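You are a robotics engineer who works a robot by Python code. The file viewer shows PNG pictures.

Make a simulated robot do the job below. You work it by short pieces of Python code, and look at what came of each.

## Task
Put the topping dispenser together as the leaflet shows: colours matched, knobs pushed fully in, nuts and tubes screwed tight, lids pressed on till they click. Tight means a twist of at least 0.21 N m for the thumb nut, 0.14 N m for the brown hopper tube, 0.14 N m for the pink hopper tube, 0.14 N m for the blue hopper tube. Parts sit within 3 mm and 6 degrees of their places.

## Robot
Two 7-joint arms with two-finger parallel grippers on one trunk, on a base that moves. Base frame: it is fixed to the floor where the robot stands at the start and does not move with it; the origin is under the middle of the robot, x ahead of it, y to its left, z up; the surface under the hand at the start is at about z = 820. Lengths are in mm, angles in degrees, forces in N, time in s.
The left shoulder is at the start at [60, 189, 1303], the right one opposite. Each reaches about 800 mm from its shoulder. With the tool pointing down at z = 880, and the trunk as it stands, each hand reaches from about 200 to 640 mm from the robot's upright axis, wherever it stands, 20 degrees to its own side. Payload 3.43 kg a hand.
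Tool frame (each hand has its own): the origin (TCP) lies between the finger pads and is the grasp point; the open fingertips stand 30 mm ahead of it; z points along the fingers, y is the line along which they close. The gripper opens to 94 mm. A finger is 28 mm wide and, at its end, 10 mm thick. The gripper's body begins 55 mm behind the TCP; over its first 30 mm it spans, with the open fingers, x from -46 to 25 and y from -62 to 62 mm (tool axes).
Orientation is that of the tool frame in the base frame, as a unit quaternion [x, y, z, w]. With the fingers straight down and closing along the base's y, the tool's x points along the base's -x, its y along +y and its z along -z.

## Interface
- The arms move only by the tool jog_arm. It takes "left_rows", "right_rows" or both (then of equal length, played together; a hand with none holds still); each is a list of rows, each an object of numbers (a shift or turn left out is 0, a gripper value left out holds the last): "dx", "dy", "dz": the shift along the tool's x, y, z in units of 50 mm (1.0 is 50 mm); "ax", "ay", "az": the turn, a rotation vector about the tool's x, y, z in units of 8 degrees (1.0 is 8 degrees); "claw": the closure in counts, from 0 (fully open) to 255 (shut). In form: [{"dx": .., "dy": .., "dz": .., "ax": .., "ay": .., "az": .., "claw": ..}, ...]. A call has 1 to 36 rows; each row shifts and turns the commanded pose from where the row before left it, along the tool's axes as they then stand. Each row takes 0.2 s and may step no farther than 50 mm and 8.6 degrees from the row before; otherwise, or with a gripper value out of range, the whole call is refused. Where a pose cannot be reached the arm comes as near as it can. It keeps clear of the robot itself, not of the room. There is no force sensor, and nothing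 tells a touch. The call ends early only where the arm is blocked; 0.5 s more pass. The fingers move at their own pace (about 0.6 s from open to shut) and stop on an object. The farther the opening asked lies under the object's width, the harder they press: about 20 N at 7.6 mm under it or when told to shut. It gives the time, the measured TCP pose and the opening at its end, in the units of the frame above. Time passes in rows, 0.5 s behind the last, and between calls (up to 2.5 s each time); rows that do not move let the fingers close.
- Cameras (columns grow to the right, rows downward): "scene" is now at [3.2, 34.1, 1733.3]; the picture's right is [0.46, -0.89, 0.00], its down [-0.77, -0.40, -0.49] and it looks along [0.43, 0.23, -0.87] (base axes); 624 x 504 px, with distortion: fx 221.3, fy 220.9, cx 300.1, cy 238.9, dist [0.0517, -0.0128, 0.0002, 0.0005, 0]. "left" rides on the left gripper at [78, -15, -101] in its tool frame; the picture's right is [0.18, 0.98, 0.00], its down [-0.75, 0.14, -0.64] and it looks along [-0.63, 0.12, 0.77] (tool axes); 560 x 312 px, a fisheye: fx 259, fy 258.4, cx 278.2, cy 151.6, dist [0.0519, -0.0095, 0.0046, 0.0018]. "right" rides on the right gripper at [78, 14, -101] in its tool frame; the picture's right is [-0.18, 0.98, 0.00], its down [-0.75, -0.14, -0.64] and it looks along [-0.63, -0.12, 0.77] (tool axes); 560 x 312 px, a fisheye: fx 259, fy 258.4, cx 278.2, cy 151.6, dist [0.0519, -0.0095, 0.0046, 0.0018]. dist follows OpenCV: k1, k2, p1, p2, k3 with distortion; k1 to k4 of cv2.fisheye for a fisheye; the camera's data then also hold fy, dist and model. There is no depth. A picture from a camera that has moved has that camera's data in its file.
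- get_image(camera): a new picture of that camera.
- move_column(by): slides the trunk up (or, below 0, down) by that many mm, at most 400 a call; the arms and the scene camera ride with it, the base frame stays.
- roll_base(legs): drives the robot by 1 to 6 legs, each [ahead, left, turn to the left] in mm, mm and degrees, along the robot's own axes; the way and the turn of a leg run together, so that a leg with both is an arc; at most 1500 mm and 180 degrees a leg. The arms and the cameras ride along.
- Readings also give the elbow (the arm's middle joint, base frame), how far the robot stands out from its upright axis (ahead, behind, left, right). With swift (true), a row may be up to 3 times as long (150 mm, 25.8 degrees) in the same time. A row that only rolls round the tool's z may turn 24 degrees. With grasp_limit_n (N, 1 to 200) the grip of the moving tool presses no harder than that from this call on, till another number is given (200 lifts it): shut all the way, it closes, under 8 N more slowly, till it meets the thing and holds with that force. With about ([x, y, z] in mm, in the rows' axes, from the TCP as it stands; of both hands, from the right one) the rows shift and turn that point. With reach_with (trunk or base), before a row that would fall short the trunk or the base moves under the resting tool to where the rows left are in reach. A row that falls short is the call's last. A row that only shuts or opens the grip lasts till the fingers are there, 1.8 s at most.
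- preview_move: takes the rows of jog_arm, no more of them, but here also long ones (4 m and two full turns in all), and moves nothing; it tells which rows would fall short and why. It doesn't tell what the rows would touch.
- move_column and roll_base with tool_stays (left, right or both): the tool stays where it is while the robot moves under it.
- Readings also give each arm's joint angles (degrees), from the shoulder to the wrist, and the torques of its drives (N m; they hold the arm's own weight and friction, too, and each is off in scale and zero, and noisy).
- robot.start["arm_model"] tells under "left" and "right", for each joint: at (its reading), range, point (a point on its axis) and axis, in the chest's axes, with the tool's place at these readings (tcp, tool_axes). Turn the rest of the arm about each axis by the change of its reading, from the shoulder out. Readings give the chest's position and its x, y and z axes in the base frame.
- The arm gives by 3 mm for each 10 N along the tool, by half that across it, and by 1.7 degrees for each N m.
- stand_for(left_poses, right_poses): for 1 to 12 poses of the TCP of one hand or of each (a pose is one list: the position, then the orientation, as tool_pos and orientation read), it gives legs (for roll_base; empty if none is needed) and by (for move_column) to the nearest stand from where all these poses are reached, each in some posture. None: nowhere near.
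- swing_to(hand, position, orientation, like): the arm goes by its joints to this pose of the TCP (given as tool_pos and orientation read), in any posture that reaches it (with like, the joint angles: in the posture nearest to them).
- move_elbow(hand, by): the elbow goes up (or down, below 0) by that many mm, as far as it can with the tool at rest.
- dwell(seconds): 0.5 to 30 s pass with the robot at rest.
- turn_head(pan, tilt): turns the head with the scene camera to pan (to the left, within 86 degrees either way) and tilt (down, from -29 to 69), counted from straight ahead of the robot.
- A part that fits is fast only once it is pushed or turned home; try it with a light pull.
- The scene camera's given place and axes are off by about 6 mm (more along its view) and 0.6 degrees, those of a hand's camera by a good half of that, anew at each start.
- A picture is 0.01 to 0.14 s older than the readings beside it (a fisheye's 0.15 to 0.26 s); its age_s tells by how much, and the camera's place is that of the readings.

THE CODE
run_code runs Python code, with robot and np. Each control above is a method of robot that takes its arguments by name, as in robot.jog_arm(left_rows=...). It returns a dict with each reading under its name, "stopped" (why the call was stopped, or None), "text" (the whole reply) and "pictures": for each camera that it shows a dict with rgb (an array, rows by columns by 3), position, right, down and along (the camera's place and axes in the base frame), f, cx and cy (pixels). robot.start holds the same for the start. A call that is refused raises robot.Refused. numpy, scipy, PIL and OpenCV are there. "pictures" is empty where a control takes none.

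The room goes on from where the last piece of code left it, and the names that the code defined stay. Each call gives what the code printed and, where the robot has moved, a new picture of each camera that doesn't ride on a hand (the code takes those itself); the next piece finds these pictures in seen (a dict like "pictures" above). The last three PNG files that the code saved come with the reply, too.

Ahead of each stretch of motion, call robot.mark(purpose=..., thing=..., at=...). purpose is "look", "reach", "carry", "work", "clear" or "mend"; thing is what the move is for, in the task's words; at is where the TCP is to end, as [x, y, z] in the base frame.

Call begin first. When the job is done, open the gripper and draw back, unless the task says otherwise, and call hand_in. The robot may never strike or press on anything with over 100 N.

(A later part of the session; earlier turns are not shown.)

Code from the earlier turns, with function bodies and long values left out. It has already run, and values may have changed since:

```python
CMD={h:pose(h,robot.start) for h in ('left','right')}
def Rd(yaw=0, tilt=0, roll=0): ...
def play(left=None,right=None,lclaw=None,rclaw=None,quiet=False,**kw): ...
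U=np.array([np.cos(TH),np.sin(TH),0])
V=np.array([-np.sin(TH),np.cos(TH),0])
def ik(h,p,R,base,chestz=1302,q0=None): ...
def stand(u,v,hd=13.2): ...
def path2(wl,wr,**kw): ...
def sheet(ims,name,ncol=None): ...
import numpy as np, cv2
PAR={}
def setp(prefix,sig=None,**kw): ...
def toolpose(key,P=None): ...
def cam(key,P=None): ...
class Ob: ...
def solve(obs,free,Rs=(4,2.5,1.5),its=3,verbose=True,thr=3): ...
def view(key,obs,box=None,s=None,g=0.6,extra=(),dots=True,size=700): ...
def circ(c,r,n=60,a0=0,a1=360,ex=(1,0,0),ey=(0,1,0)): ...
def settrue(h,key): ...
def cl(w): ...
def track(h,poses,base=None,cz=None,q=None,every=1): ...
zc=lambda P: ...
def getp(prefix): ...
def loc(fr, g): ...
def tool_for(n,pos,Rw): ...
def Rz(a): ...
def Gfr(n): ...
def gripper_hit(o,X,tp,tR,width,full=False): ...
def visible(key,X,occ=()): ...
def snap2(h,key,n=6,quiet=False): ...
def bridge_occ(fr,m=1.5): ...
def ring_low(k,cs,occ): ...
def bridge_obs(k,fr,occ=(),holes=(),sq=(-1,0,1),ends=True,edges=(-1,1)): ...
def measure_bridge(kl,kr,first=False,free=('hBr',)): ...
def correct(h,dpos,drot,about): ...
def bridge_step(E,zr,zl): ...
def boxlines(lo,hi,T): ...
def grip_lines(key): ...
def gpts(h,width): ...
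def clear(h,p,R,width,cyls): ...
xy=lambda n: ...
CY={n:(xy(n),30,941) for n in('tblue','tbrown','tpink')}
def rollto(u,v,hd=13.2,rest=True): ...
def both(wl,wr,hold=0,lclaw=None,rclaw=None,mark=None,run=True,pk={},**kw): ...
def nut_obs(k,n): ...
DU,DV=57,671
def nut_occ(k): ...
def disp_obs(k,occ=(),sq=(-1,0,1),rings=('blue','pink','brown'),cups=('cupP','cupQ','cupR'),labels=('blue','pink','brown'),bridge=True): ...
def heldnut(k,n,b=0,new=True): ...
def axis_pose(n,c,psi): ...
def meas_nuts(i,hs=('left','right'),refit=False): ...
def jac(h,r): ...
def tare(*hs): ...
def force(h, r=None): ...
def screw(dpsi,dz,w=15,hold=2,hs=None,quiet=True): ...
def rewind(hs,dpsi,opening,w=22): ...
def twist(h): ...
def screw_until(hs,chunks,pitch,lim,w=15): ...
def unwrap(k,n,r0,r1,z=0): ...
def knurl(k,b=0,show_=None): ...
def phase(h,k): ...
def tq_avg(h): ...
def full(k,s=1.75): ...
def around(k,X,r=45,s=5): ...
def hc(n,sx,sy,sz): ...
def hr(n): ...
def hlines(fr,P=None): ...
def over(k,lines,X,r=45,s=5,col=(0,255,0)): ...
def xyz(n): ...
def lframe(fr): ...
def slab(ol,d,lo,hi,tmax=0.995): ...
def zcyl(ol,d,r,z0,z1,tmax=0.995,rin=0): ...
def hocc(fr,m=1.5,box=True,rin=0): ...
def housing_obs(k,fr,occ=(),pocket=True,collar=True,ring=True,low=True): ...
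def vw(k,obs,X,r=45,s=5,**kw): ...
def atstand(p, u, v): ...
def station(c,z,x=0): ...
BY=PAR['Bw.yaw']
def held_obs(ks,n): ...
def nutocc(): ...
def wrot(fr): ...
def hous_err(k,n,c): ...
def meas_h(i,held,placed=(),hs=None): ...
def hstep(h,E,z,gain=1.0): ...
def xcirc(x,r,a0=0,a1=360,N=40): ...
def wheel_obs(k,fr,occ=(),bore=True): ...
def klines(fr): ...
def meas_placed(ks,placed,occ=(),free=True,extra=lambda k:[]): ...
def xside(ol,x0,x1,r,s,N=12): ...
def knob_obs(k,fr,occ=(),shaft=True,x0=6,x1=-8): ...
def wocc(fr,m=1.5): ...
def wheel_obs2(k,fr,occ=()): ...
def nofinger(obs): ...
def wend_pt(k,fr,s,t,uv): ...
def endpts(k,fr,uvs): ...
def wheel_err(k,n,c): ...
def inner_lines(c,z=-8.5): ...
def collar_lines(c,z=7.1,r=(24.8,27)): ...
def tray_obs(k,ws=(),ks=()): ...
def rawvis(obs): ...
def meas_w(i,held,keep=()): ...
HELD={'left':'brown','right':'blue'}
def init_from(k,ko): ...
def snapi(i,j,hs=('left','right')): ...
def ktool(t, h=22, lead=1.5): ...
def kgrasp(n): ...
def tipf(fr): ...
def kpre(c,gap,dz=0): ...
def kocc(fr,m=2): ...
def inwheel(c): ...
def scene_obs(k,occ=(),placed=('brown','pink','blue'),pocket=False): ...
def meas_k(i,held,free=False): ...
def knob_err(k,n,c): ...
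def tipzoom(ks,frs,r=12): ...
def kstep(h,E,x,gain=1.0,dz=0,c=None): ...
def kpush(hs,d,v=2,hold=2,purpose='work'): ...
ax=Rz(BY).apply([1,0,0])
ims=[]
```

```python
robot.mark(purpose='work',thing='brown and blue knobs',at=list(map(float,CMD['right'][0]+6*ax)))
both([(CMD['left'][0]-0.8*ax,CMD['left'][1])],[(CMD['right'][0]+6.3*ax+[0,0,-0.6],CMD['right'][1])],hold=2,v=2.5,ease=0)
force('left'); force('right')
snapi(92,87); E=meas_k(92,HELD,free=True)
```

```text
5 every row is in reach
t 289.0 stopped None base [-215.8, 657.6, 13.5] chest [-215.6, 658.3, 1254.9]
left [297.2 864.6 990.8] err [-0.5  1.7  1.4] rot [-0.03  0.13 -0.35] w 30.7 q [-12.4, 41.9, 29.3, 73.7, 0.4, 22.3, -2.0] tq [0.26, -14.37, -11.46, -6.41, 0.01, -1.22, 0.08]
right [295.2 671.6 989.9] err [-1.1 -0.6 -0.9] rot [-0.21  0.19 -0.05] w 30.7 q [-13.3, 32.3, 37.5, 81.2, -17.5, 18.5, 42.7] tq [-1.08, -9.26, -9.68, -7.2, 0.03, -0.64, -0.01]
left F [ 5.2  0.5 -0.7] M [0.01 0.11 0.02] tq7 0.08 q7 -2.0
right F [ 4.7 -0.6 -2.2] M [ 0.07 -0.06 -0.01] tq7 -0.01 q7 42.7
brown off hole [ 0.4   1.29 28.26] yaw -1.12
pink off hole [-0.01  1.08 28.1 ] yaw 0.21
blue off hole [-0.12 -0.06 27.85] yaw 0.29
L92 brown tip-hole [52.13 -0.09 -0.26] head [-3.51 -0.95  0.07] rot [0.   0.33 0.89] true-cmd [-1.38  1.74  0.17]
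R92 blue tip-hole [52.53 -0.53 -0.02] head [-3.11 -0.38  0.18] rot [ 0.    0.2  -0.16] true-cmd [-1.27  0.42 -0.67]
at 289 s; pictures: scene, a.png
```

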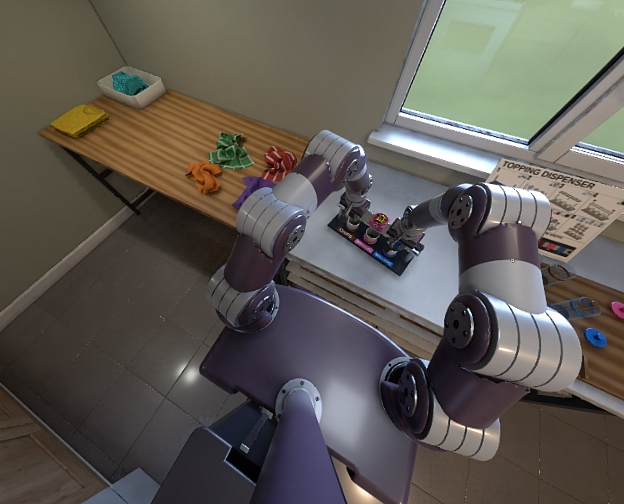

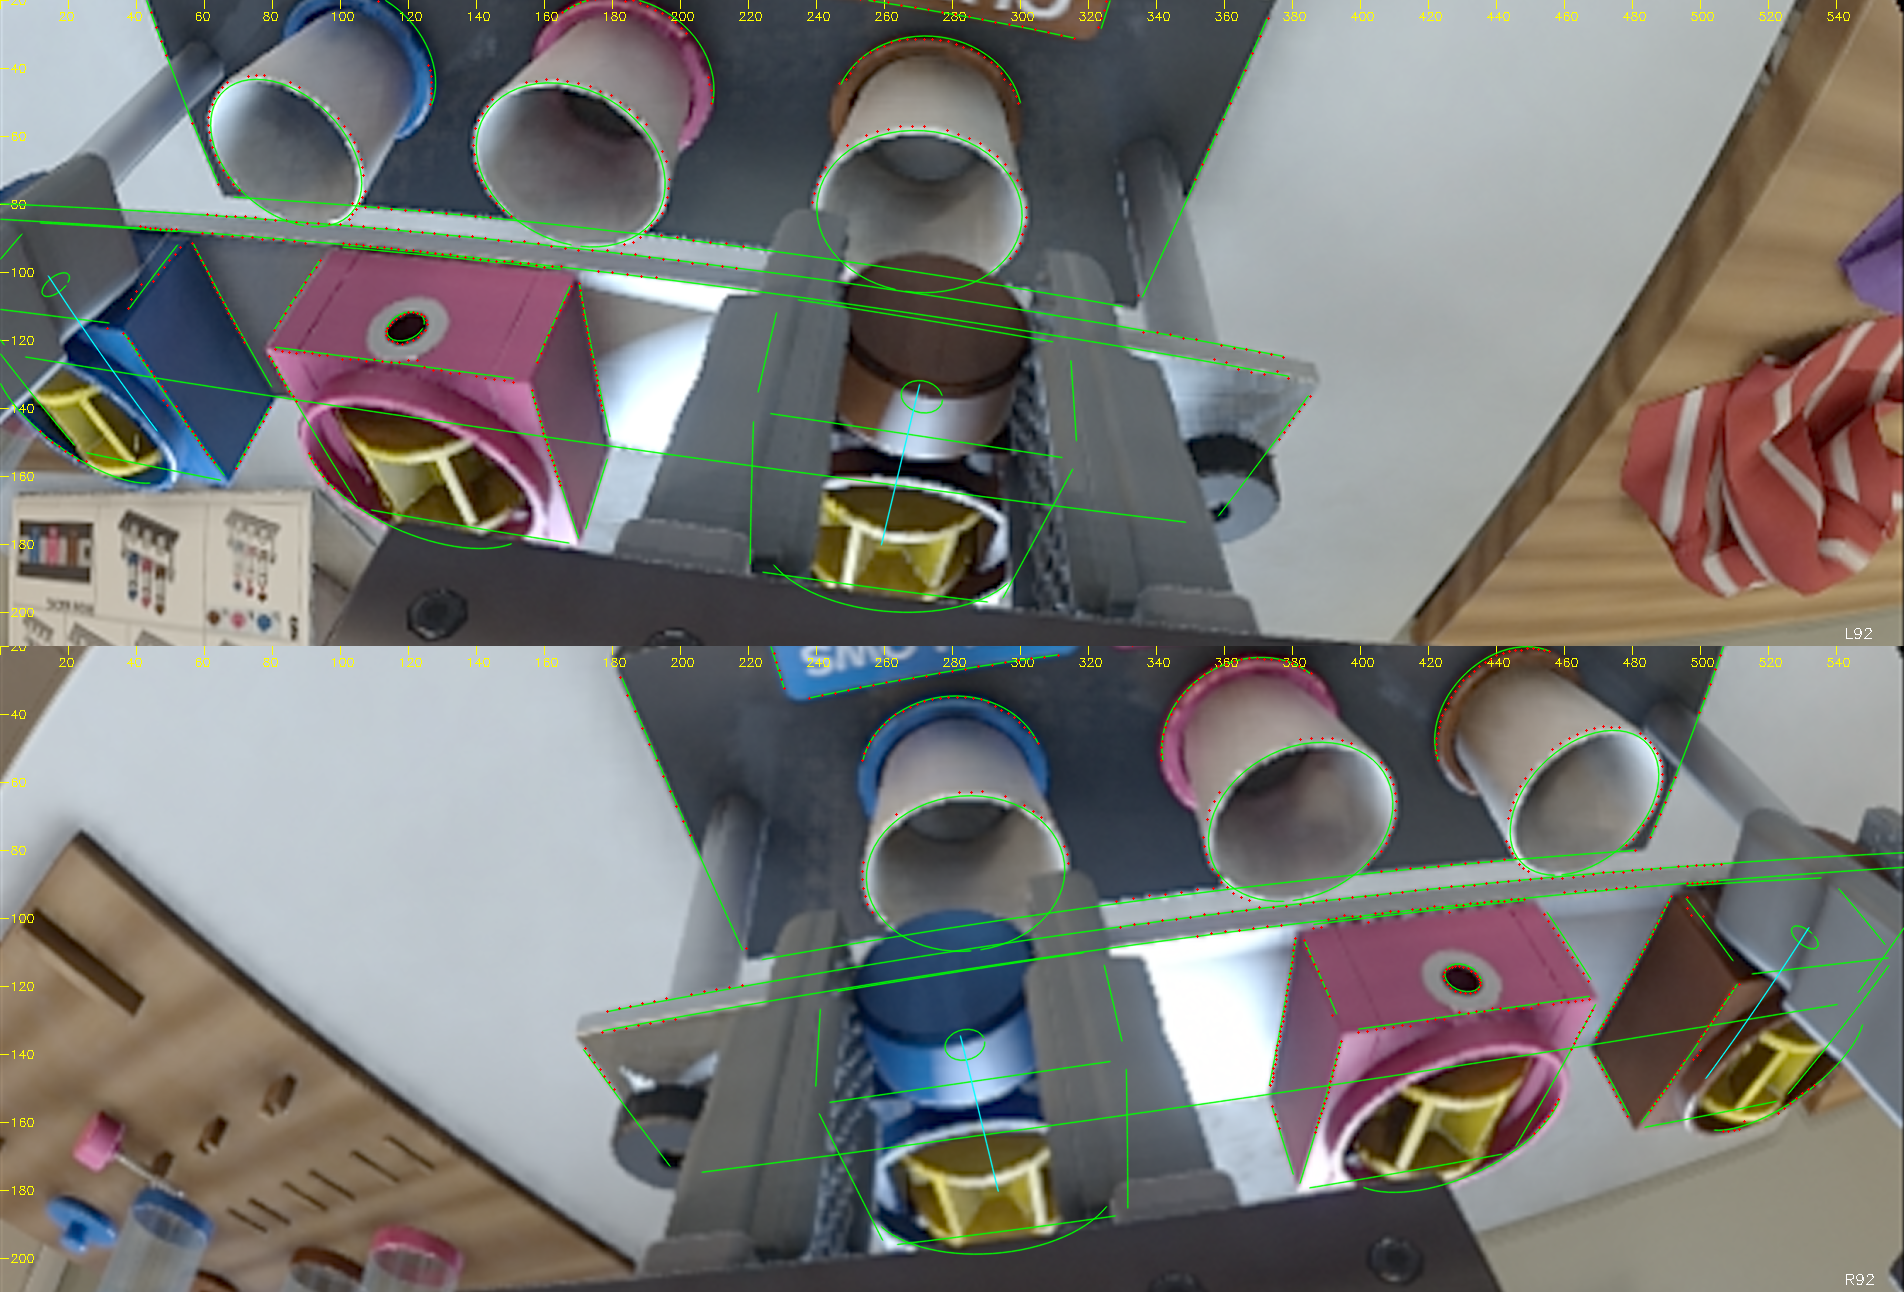

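```python
robot.mark(purpose='clear',thing='brown and blue knobs',at=list(map(float,CMD['left'][0]+[-8,0,45])))
pL,RL=CMD['left']; pR,RR=CMD['right']
play(left=[(pL-1.6*ax,RL)]*3,right=[(pR-1.4*ax,RR)]*3,lclaw=[None,None,cl(44)],rclaw=[None,None,cl(44)],quiet=True)
snapi(93,87)
TU,TV=57,90
gk=xyz('Kpink')*[1,1,0]+[0,0,846]+Rz(13).apply(ktool(0,24,0.5)); Rk0=Rd(13)
TUBE={c:np.r_[CY['t'+c][0],940.3] for c in ('pink','brown','blue')}; print([k for k in PAR if k.startswith('t')])
gt=TUBE['pink']+[0,0,5]
b=stand(TU,TV); print(ik('right',gk,Rk0,b,1254),ik('left',gt,Rd(13),b,1254),ik('left',gt+[0,0,90]-20*U,Rd(13),b,1254))
b=stand(DU,DV); print(ik('left',station('pink',1112),Rd(150),b,1254),ik('left',station('brown',1112),Rd(150),b,1254),ik('left',station('brown',1112)+[0,100,0],Rd(150),b,1254))
pl=atstand(gt*[1,1,0]+[0,0,1034]-30*U,TU,TV); pr=atstand(gk*[1,1,0]+[0,0,1034],TU,TV)
wl=[(pL-5*ax+[0,0,10],RL),(pL-8*ax+[0,0,46],RL),(pl,Rd(13))]; wr=[(pR-5*ax+[0,0,10],RR),(pR-8*ax+[0,0,46],RR),(pr,Rk0)]
a,b=path2(wl,wr,blend=10,v=36)
for x,y in zip(a,b): print(np.round(x[0]),np.round(y[0]),round(np.linalg.norm(x[0]-y[0])))
track('left',a,every=3); track('right',b,every=3)
sheet([full('L93'),full('R93')],'a.png')
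```

```text
['tpink.x', 'tpink.y', 'tbrown.x', 'tbrown.y', 'tblue.x', 'tblue.y', 'tube.r', 'tube.z', 'tL25.x', 'tL25.y', 'tL25.z', 'tL25.a', 'tL25.b', 'tL25.c', 'tL26.x', 'tL26.y', 'tL26.z', 'tL26.a', 'tL26.b', 'tL26.c', 'tL27.x', 'tL27.y', 'tL27.z', 'tL27.a', 'tL27.b', 'tL27.c', 'tpink.z', 'tmp.x', 'tmp.y', 'tmp.z', 'tmp.a', 'tmp.b', 'tmp.c']
(array([-26.,  50.,  34.,  88.,  -0.,   8.,  27.]), 0.0) (array([-15.,  72.,   7.,  52.,   0.,  49.,  14.]), 0.0) (array([-15.,  55.,  10.,  64.,   0.,  51.,  15.]), 0.0)
(array([-26.,  30.,  15.,  88.,   0.,  47., 162.]), 0.0) (array([-13.,  29.,  16.,  90.,   0.,  45., 150.]), 0.0) (array([  0.,  31.,  15.,  87.,   0.,  47., 137.]), 0.0)
[294. 863. 996.] [ 292.  672. 1000.] 191
[ 292.  863. 1011.] [ 290.  672. 1020.] 191
[ 290.  862. 1031.] [ 275.  676. 1037.] 187
[ 294.  856. 1035.] [ 246.  685. 1036.] 178
[ 299.  849. 1035.] [ 217.  694. 1035.] 175
[ 304.  841. 1034.] [ 189.  703. 1035.] 180
[ 308.  836. 1034.] [ 169.  709. 1034.] 188
[ 310.  833. 1034.] [ 160.  712. 1034.] 193
0 [294. 863. 996.] [-12.  40.  30.  75.   0.  22.  -2.] 0.0
3 [ 294.  856. 1035.] [-13.  37.  27.  75.  -1.  31.   3.] 0.0
6 [ 308.  836. 1034.] [-16.  48.  19.  64.  -0.  48.  14.] 0.0
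7 [ 310.  833. 1034.] [-16.  49.  18.  62.   0.  50.  15.] 0.0
0 [ 292.  672. 1000.] [-14.  30.  38.  83. -17.  19.  43.] 0.0
3 [ 246.  685. 1036.] [-17.  22.  37.  90. -10.  24.  36.] 0.0
6 [ 169.  709. 1034.] [-25.  18.  38.  96.  -1.  27.  28.] 0.0
7 [ 160.  712. 1034.] [-26.  18.  38.  97.  -0.  27.  27.] 0.0
at 291 s; pictures: scene, a.png
```

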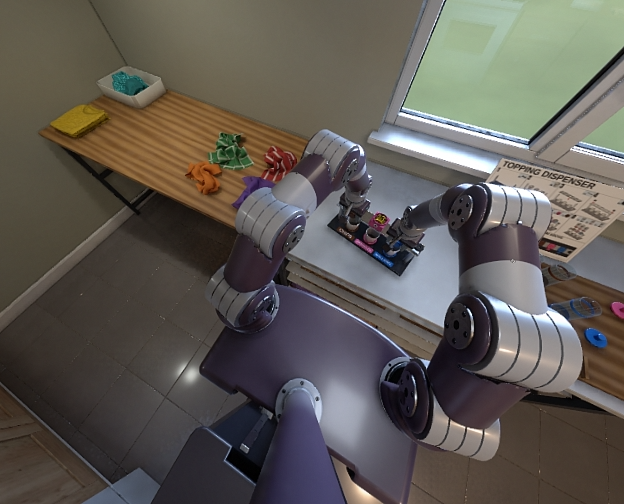

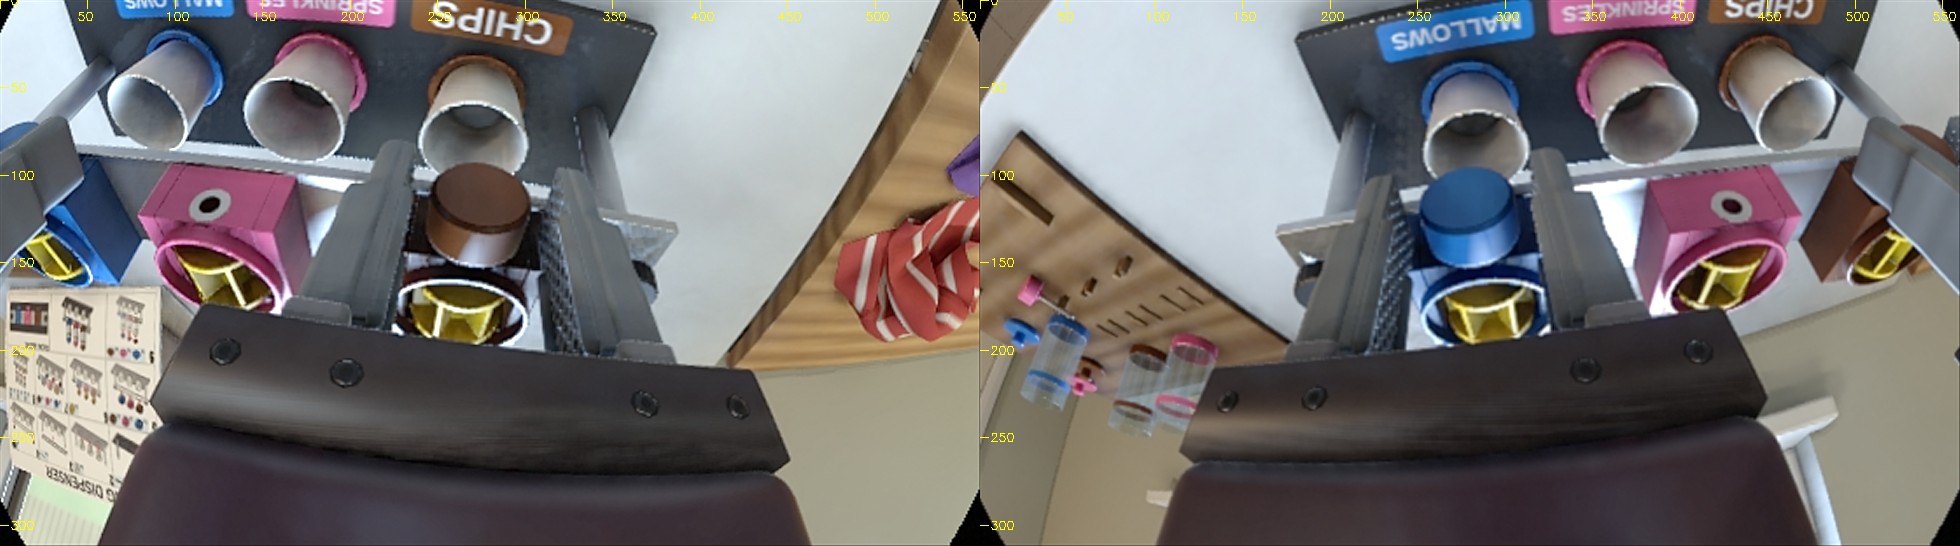

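```python
pr=pr-30*V
wr=[(pR-5*ax+[0,0,10],RR),(pR-8*ax+[0,0,46],RR),(pr,Rk0)]
ok=both(wl,wr,blend=10,v=36,hold=1,lclaw=[None]*4+[cl(76)],mark=('reach','pink knob and pink hopper tube',gk))
snap2('left','L94',quiet=True); snap2('right','R94',quiet=True)
if ok:
    rollto(TU,TV); snap2('left','L95'); snap2('right','R95')
    sheet([full('L94'),full('R94'),full('L95'),full('R95')],'a.png',2)
```

```text
8 every row is in reach
t 292.9 stopped None base [-215.7, 657.6, 13.5] chest [-213.5, 659.0, 1253.4]
left [ 308.3  832.7 1034. ] err [-1.3 -0.7  0. ] rot [ 0.1   0.13 -0.37] w 75.7 q [-15.9, 48.9, 18.5, 62.6, -0.1, 50.0, 15.2] tq [0.1, -15.42, -9.83, -4.79, 0.07, -0.14, 0.04]
right [ 167.3  682.8 1034.1] err [ 0.7 -0.5  0.1] rot [ 0.01 -0.11 -0.26] w 43.7 q [-21.5, 16.6, 38.0, 100.7, -0.1, 24.5, 22.4] tq [-1.63, -6.43, -8.14, -4.77, 0.31, 0.31, -0.03]
at [-60. 690.] heading 13.37
t 297.0 stopped None base [35.4, 98.8, 13.9] chest [39.5, 101.3, 1253.9]
left [ 560.3  280.5 1035.9] err [0. 0. 0.] rot [0. 0. 0.] w 75.7 q [-15.8, 48.8, 18.5, 62.7, -0.1, 50.0, 15.1] tq [0.02, -15.5, -10.11, -4.92, 0.03, -0.08, 0.08]
right [ 420.6  129.5 1033.2] err [0. 0. 0.] rot [0. 0. 0.] w 43.7 q [-21.5, 16.8, 37.9, 100.5, -0.3, 24.8, 22.3] tq [-2.07, -6.68, -7.71, -4.44, 0.21, 0.22, 0.04]
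at [59. 89.] heading 13.65
L95 tool-cmd [0. 0. 0.] camtcp-cmd [2.1 0.3 0.4]
R95 tool-cmd [0. 0. 0.] camtcp-cmd [-0.6 -1.4  0.5]
at 297 s; pictures: scene, a.png
```

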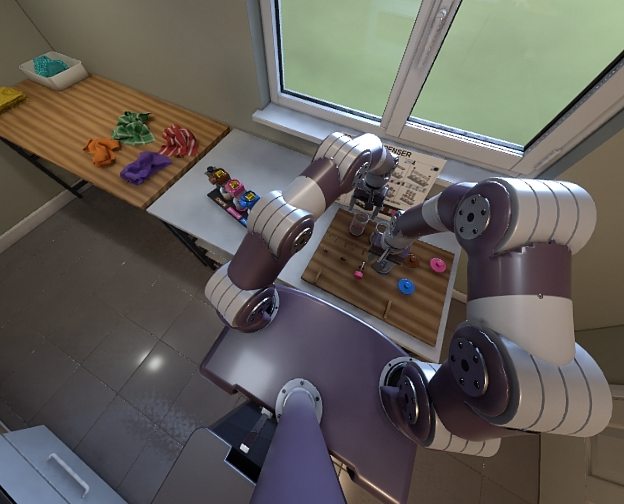

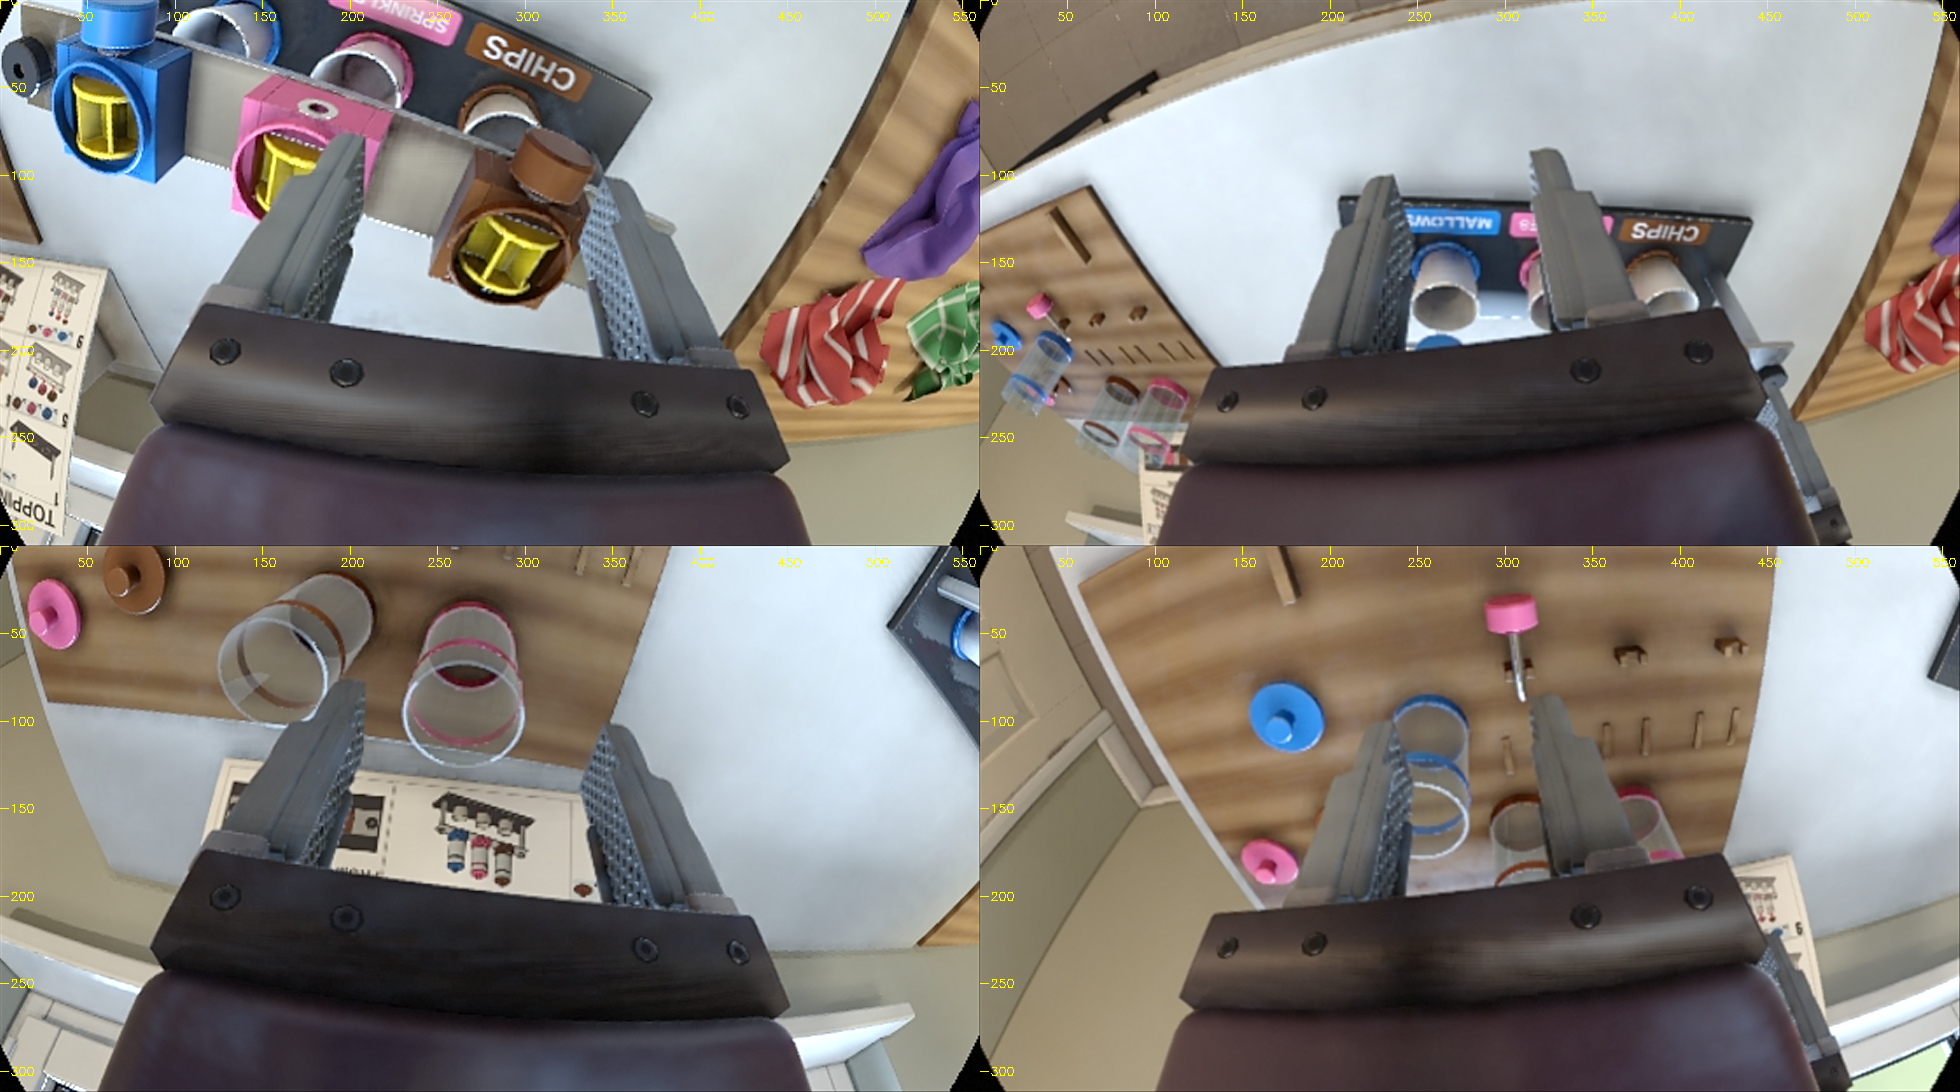

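```python
setp('Tm',ro=(29,1),ri=(27.2,1),h=(110.3,1),rb=(29.3,1),hb=(9,2),rbi=(27,1),zb0=(-26,4),zb1=(-32,4))
for c in ('pink','brown','blue'): setp('T'+c,x=(TUBE[c][0],1),y=(TUBE[c][1],1),z=(940.3,0.7),yaw=(0,0.001),a=(0,0.01),b=(0,0.01))
TCOL={'pink':(0.8,-0.8,-0.1),'blue':(-1,-0.3,0.7),'brown':(-0.2,-0.8,-1)}
def tube_obs(k,fr,c,occ=(),rim=True,low=True,top2=True,band=False):
    O,M=lframe(fr); ol=M@(cam(k)['position']-O); az=np.degrees(np.arctan2(ol[1],ol[0])); out=[]; rho=np.hypot(ol[0],ol[1]); ha=np.degrees(np.arccos(min(1,PAR['Tm.rb']/rho))) if rho>32 else 0
    if rim:
        out.append(Ob(k,loc(fr,lambda P:circ([0,0,0],P['Tm.ro'],72,0,355)),'rimo',occ=occ,pol=(1,1,1)))
        out.append(Ob(k,loc(fr,lambda P:circ([0,0,0],P['Tm.ri'],72,0,355)),'rimi',occ=occ,pol=(-1,-1,-1)))
    if low and ha>25:
        out.append(Ob(k,loc(fr,lambda P:circ([0,0,-P['Tm.h']],P['Tm.rb'],30,az-ha+8,az+ha-8)),'tlow',occ=occ,pol=TCOL[c]))
    if top2: out.append(Ob(k,loc(fr,lambda P:circ([0,0,-P['Tm.h']+P['Tm.hb']],P['Tm.rb'],30,az+ha+15,az+345-ha)),'ttop',occ=occ,pol=TCOL[c],R=2,w=0.7))
    return out
def tlines(fr):
    P=PAR; return [fr(P,circ([0,0,z],r)) for z,r in ((0,P['Tm.ro']),(-P['Tm.h'],P['Tm.rb']),(-P['Tm.h']+P['Tm.hb'],P['Tm.rb']),(P['Tm.zb0'],P['Tm.ro']),(P['Tm.zb1'],P['Tm.ro']))]
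TKK=[('L95','pink'),('L95','brown'),('R95','blue'),('R59','brown'),('L59','pink'),('R69','pink'),('L51','pink'),('R3','blue')]
TO=[o for k,c in TKK for o in tube_obs(k,Gfr('T'+c),c)]; A=tray_obs('R95',(),('Kpink',))
solve(TO+A,['L95','R95'],Rs=(4,3),verbose=False)
solve(TO+A,['L95','R95','Tm.ro','Tm.ri','Tm.h','Tm.rb','Tm.hb','Tpink','Tbrown','Tblue'],Rs=(3,2,1.5))
sheet([vw(k,TO,xyz('T'+c)-[0,0,45],60,4,extra=tlines(Gfr('T'+c))[3:]) for k,c in TKK],'a.png',4)
```

```text
L95 x=0.03(0.17) y=-0.34(0.13) z=-0.45(0.24) a=-0.00(0.05) b=-0.04(0.05) c=0.19(0.05)
R95 x=0.15(0.28) y=-0.55(0.20) z=-0.19(0.35) a=-0.01(0.06) b=0.03(0.06) c=-0.00(0.06)
Tm.ro =29.61(0.03)
Tm.ri =27.19(0.03)
Tm.h =108.42(0.42)
Tm.rb =30.36(0.13)
Tm.hb =5.56(0.71)
Tpink x=589.81(0.07) y=282.87(0.05) z=940.16(0.08) yaw=0.00(0.00) a=-0.00(0.01) b=0.00(0.01)
Tbrown x=603.09(0.09) y=187.95(0.08) z=940.36(0.18) yaw=-0.00(0.00) a=-0.00(0.01) b=-0.00(0.01)
Tblue x=514.17(0.14) y=104.09(0.11) z=939.51(0.29) yaw=-0.00(0.00) a=-0.00(0.01) b=-0.00(0.01)
at 297 s; pictures: a.png
```

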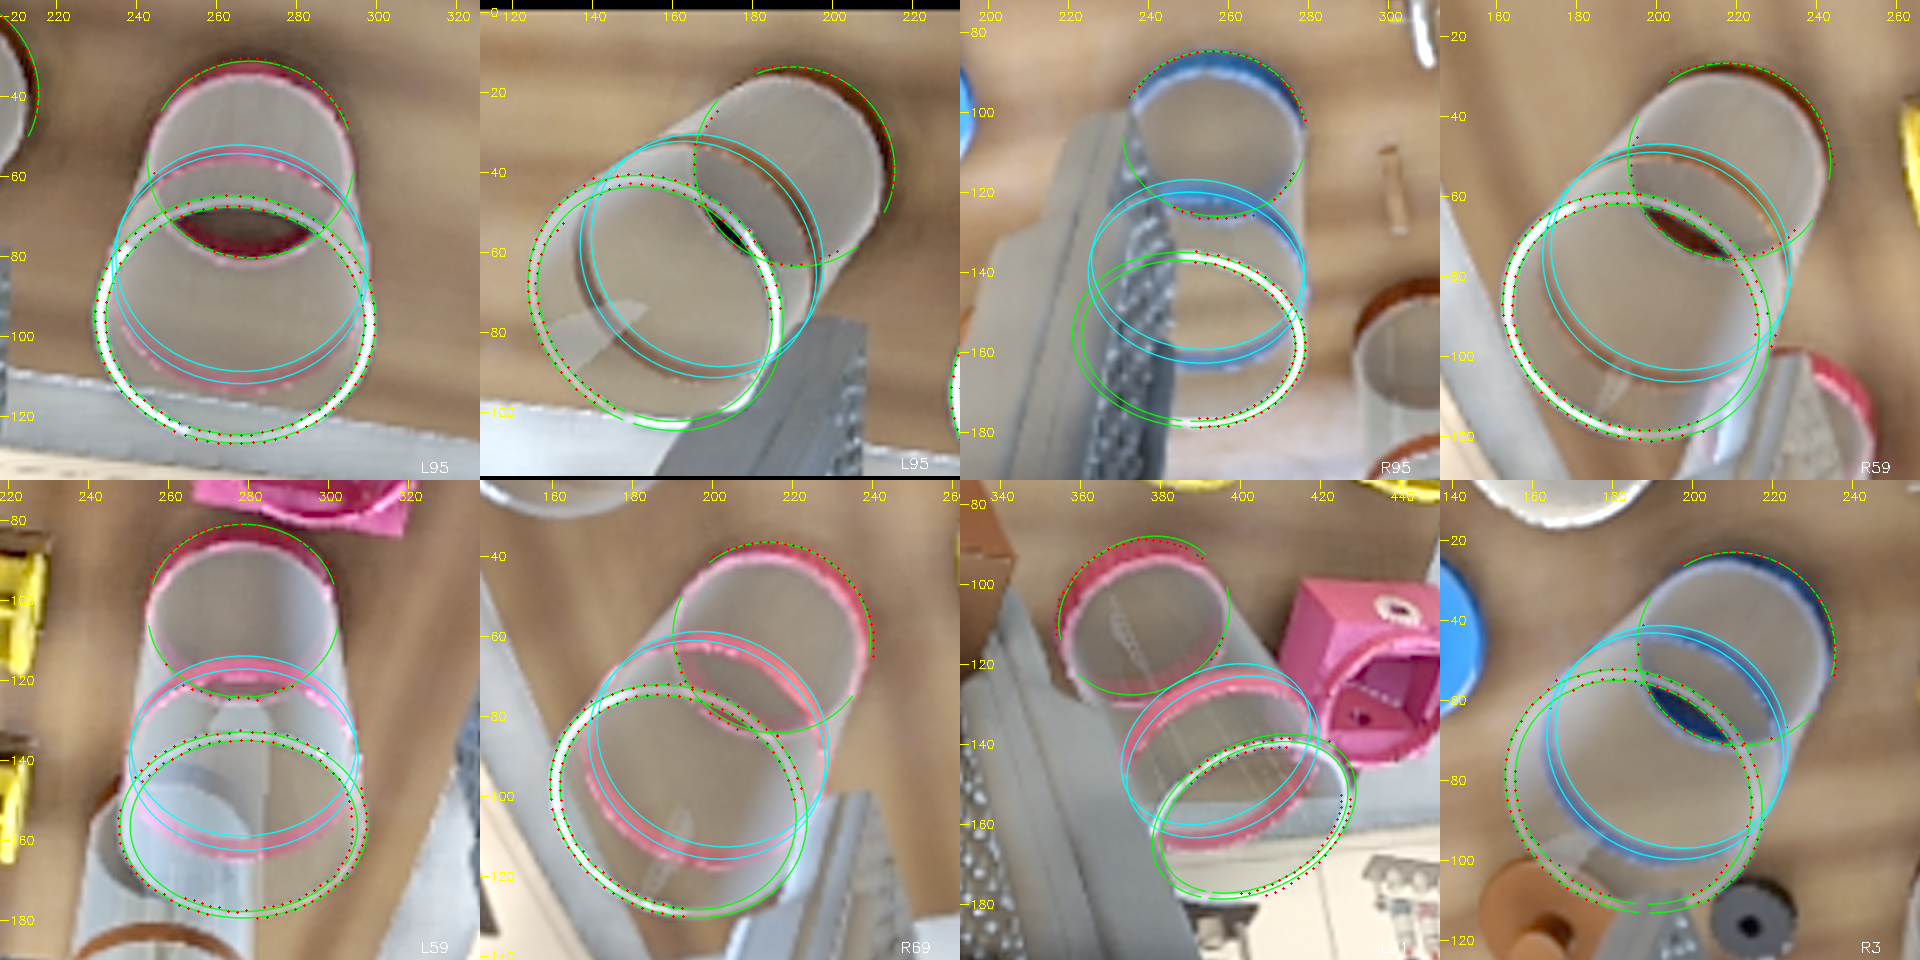

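```python
settrue('left','L95'); settrue('right','R95')
gt=xyz('Tpink')+[0,0,8]
wl=[(gt+[0,0,55]-4*U,Rd(13)),(gt,Rd(13))]; wr=[(gk+[0,0,85],Rk0),(gk,Rk0)]
print(clear('right',gk,Rk0,44,CY),clear('left',gt,Rd(13),76,CY))
ok=both(wl,wr,hold=2,v=36,mark=('reach','pink knob and pink hopper tube',gk))
snap2('left','L96'); snap2('right','R96')
A=tray_obs('R96',(),('Kpink',))+tube_obs('L96',Gfr('Tpink'),'pink',top2=False)+tube_obs('L96',Gfr('Tbrown'),'brown',top2=False)+tube_obs('R96',Gfr('Tblue'),'blue',top2=False,rim=False)
solve(A,['L96','R96'],Rs=(5,3,2)); print(toolpose('L96')[0]-gt,toolpose('R96')[0]-gk)
sheet([view('L96',A,(120,0,380,220),3.6),view('R96',A,(120,0,380,220),3.6)],'a.png')
```

```text
settrue left [ 1.1  -0.2  -0.26] [-0.02 -0.02  0.19]
settrue right [-0.15 -1.27  0.04] [-0.09  0.06 -0.02]
{'tblue': 39.1, 'tbrown': 118.6, 'tpink': 141.4, 'lbrown': 173.1} {'tblue': 112.9, 'tbrown': 11.3, 'tpink': 7.9, 'lbrown': 190.3}
9 every row is in reach
t 299.1 stopped None base [35.4, 98.9, 14.0] chest [39.8, 101.4, 1253.8]
left [588.8 283.9 946.2] err [-1.  1. -2.] rot [ 0.    0.   -0.14] w 75.7 q [-15.4, 67.3, 14.9, 48.4, -0.1, 49.4, 14.8] tq [-0.02, -16.86, -10.09, -4.83, 0.05, -0.12, 0.05]
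right [409.7 155.6 871.1] err [-0.5  0.8  1.1] rot [-0.11 -0.01  0.21] w 43.7 q [-26.1, 44.4, 44.0, 82.3, -0.9, 9.3, 27.4] tq [-1.85, -9.09, -7.3, -2.9, 0.19, 0.21, -0.01]
L96 tool-cmd [-1.  1. -2.] camtcp-cmd [-0.6 -0.2 -1.3]
R96 tool-cmd [-0.5  0.8  1.1] camtcp-cmd [ 0.3 -0.1  0.9]
L96 x=0.56(0.05) y=-0.35(0.04) z=1.51(0.06) a=-0.07(0.04) b=0.13(0.04) c=0.25(0.04)
R96 x=0.43(0.22) y=0.33(0.08) z=-1.04(0.31) a=-0.00(0.07) b=0.01(0.07) c=0.00(0.07)
[-0.23  0.07 -0.14] [ 0.33  0.68 -0.05]
at 299 s; pictures: scene, a.png
```

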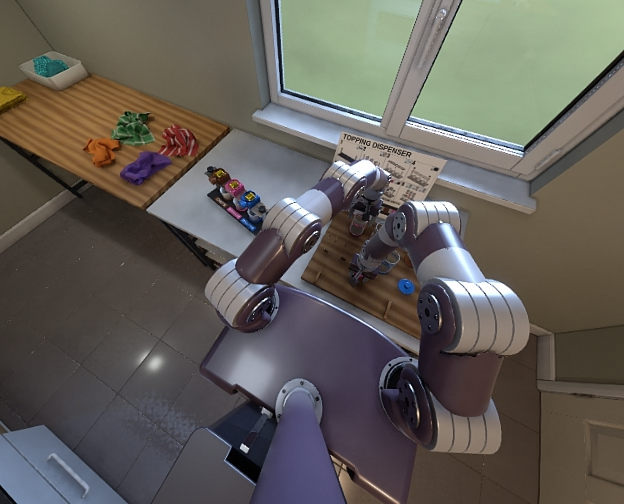

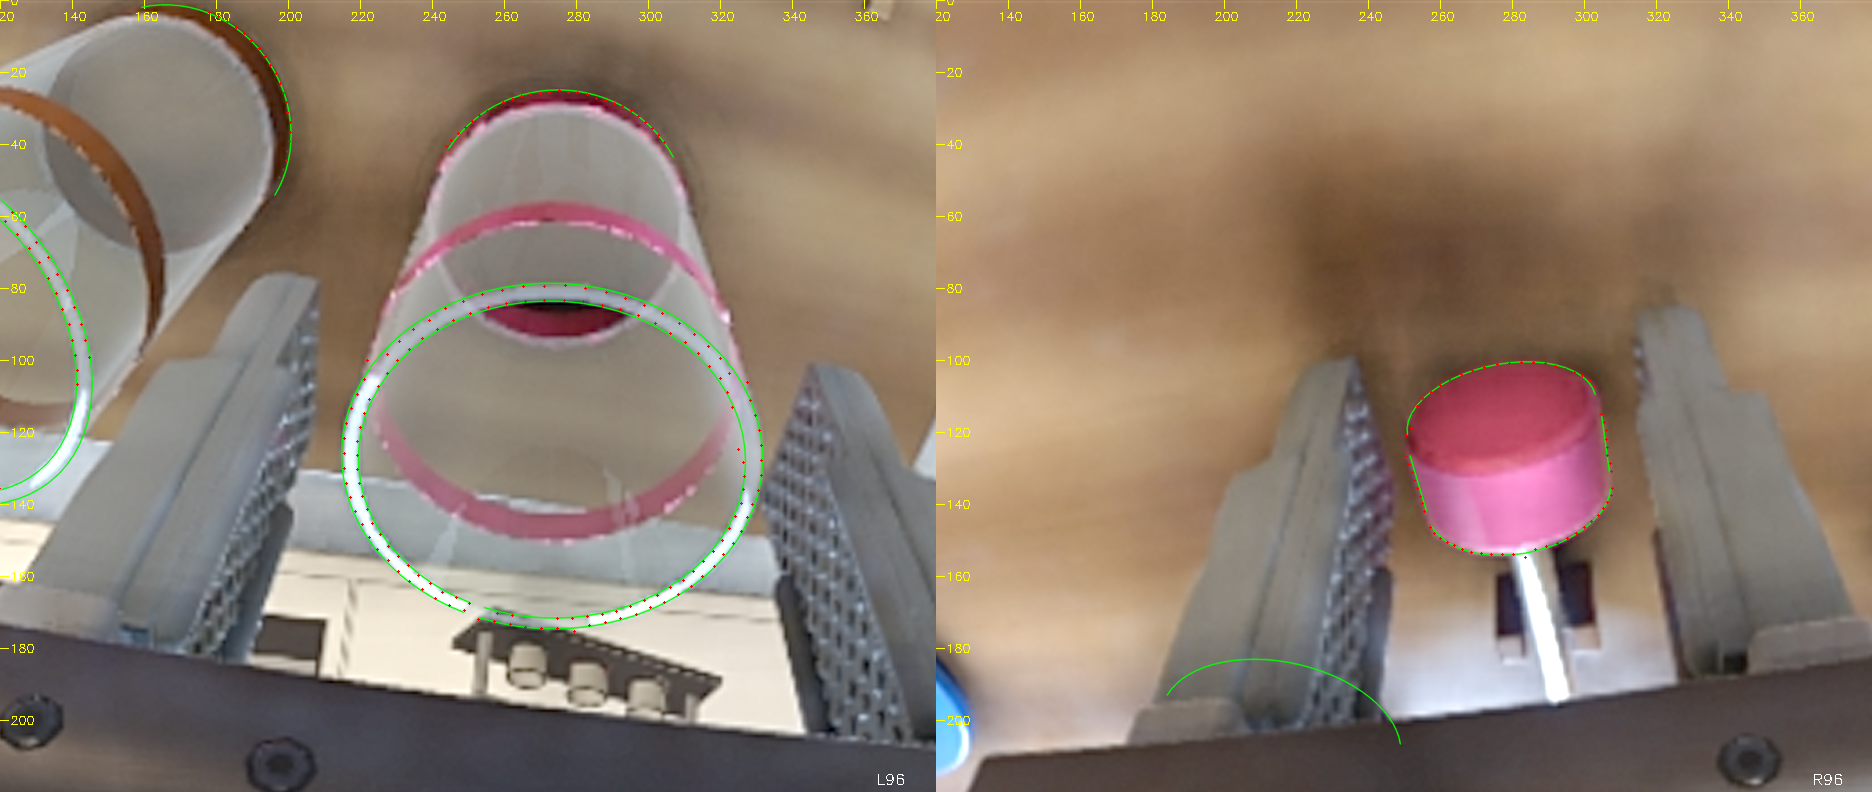

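```python
r=play(left=[CMD['left']],right=[CMD['right']],lclaw=[255],rclaw=[255]); snap2('left','L97',quiet=True); snap2('right','R97',quiet=True)
def kpre0(c,gap,dz=0): return Gfr('W'+c)(PAR,[[-28.1-gap-55.6,0,-8.5+dz]])[0]+Rz(BY).apply(ktool(0,24,0.5)), Rd(BY)
p,R=kpre0('pink',20,40); pr=atstand(p,DU,DV); pl=atstand(station('brown',1118)+[0,40,0],DU,DV)
wl=[(gt+[0,0,30]-3*U,Rd(13)),((gt+pl)/2+[0,0,15],Rd(80)),(pl,Rd(150))]; wr=[(gk+[0,0,70],Rk0),(pr,R)]
a,b=path2(wl,wr,blend=20,v=36,w=8.4)
print([round(np.linalg.norm((x[0]-y[0])[:2])) for x,y in zip(a,b)]); track('left',a,every=4); track('right',b,every=4)
ok=False
if 55<r['left_gripper_width']<61 and 29<r['right_gripper_width']<33:
    ok=both(wl,wr,blend=20,v=36,w=8.4,mark=('carry','pink knob and pink hopper tube',kpre0('pink',3)[0]))
if ok:
    rollto(DU,DV); snap2('left','L98'); snap2('right','R98')
    sheet([full('L97'),full('R97'),full('L98'),full('R98')],'a.png',2)
```

```text
t 300.1 stopped None base [35.4, 98.9, 14.0] chest [39.7, 101.5, 1253.9]
left [589.2 283.9 946.3] err [-0.6  1.  -1.9] rot [-0.15  0.33 -0.03] w 57.1 q [-15.4, 67.6, 14.6, 48.1, 0.0, 49.8, 14.7] tq [-0.13, -16.58, -10.19, -4.96, 0.02, -0.23, 0.1]
right [409.8 155.1 871. ] err [-0.4  0.3  1. ] rot [ 0.17 -0.44  0.21] w 30.7 q [-26.0, 44.2, 44.2, 82.5, -0.6, 8.5, 27.0] tq [-2.0, -8.01, -6.43, -2.67, 0.11, 0.27, 0.1]
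[220, 217, 215, 212, 209, 207, 205, 203, 201, 199, 196, 194, 192, 190, 187, 185, 183, 180, 179, 178]
0 [589. 283. 960.] [-15.  66.  15.  49.   0.  50.  14.] 0.0
4 [ 568.  293. 1004.] [-14.  54.  19.  59.   0.  49.  38.] 0.0
8 [ 543.  306. 1038.] [-13.  44.  22.  67.   0.  47.  69.] 0.0
12 [ 518.  319. 1070.] [-11.  35.  24.  74.   0.  47.  99.] 0.0
16 [ 493.  331. 1102.] [ -9.  28.  24.  81.   0.  47. 129.] 0.0
19 [ 480.  337. 1118.] [ -8.  24.  24.  84.   0.  48. 145.] 0.0
0 [410. 155. 873.] [-26.  44.  44.  82.  -0.  10.  27.] 0.0
4 [410. 155. 911.] [-26.  37.  44.  87.  -0.  13.  27.] 0.0
8 [405. 160. 950.] [-27.  30.  43.  91.  -0.  16.  30.] 0.0
12 [388. 177. 983.] [-31.  25.  41.  94.  -0.  20.  38.] 0.0
16 [ 371.  195. 1016.] [-35.  20.  40.  96.  -0.  24.  47.] 0.0
19 [ 362.  204. 1032.] [-37.  18.  39.  97.  -0.  26.  51.] 0.0
20 every row is in reach
t 304.6 stopped None base [35.4, 98.9, 13.9] chest [37.4, 102.2, 1253.8]
left [ 478.6  337.2 1118.1] err [-1.6 -0.3  0.1] rot [ 0.11 -0.03 -0.13] w 57.1 q [-8.7, 23.7, 24.3, 84.4, -0.2, 47.4, 144.9] tq [0.26, -11.21, -9.65, -5.41, -0.02, -0.13, 0.04]
right [ 361.4  203.4 1033.9] err [-1.1 -0.3  1.6] rot [0.23 0.23 0.01] w 30.7 q [-36.9, 18.2, 37.3, 98.8, 0.4, 25.6, 50.5] tq [-1.64, -6.92, -8.11, -4.74, 0.32, 0.1, -0.04]
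at [58. 90.] heading 13.65
t 308.9 stopped None base [-96.2, 666.4, 13.6] chest [-94.2, 670.0, 1254.0]
left [ 348.8  902.9 1116.7] err [0. 0. 0.] rot [0. 0. 0.] w 56.2 q [-8.6, 23.8, 24.3, 84.3, -0.1, 47.5, 144.9] tq [0.02, -11.71, -9.6, -5.22, 0.04, -0.1, 0.06]
right [ 231.4  770.6 1032.9] err [0. 0. 0.] rot [0. 0. 0.] w 30.7 q [-37.2, 18.2, 37.2, 98.7, -0.2, 25.7, 51.4] tq [-2.12, -6.79, -8.04, -5.05, 0.21, 0.23, 0.01]
at [ 59. 673.] heading 13.29
L98 tool-cmd [0. 0. 0.] camtcp-cmd [ 0.7 -1.6  0.6]
R98 tool-cmd [0. 0. 0.] camtcp-cmd [-0.7 -0.1 -0.2]
at 309 s; pictures: scene, a.png
```

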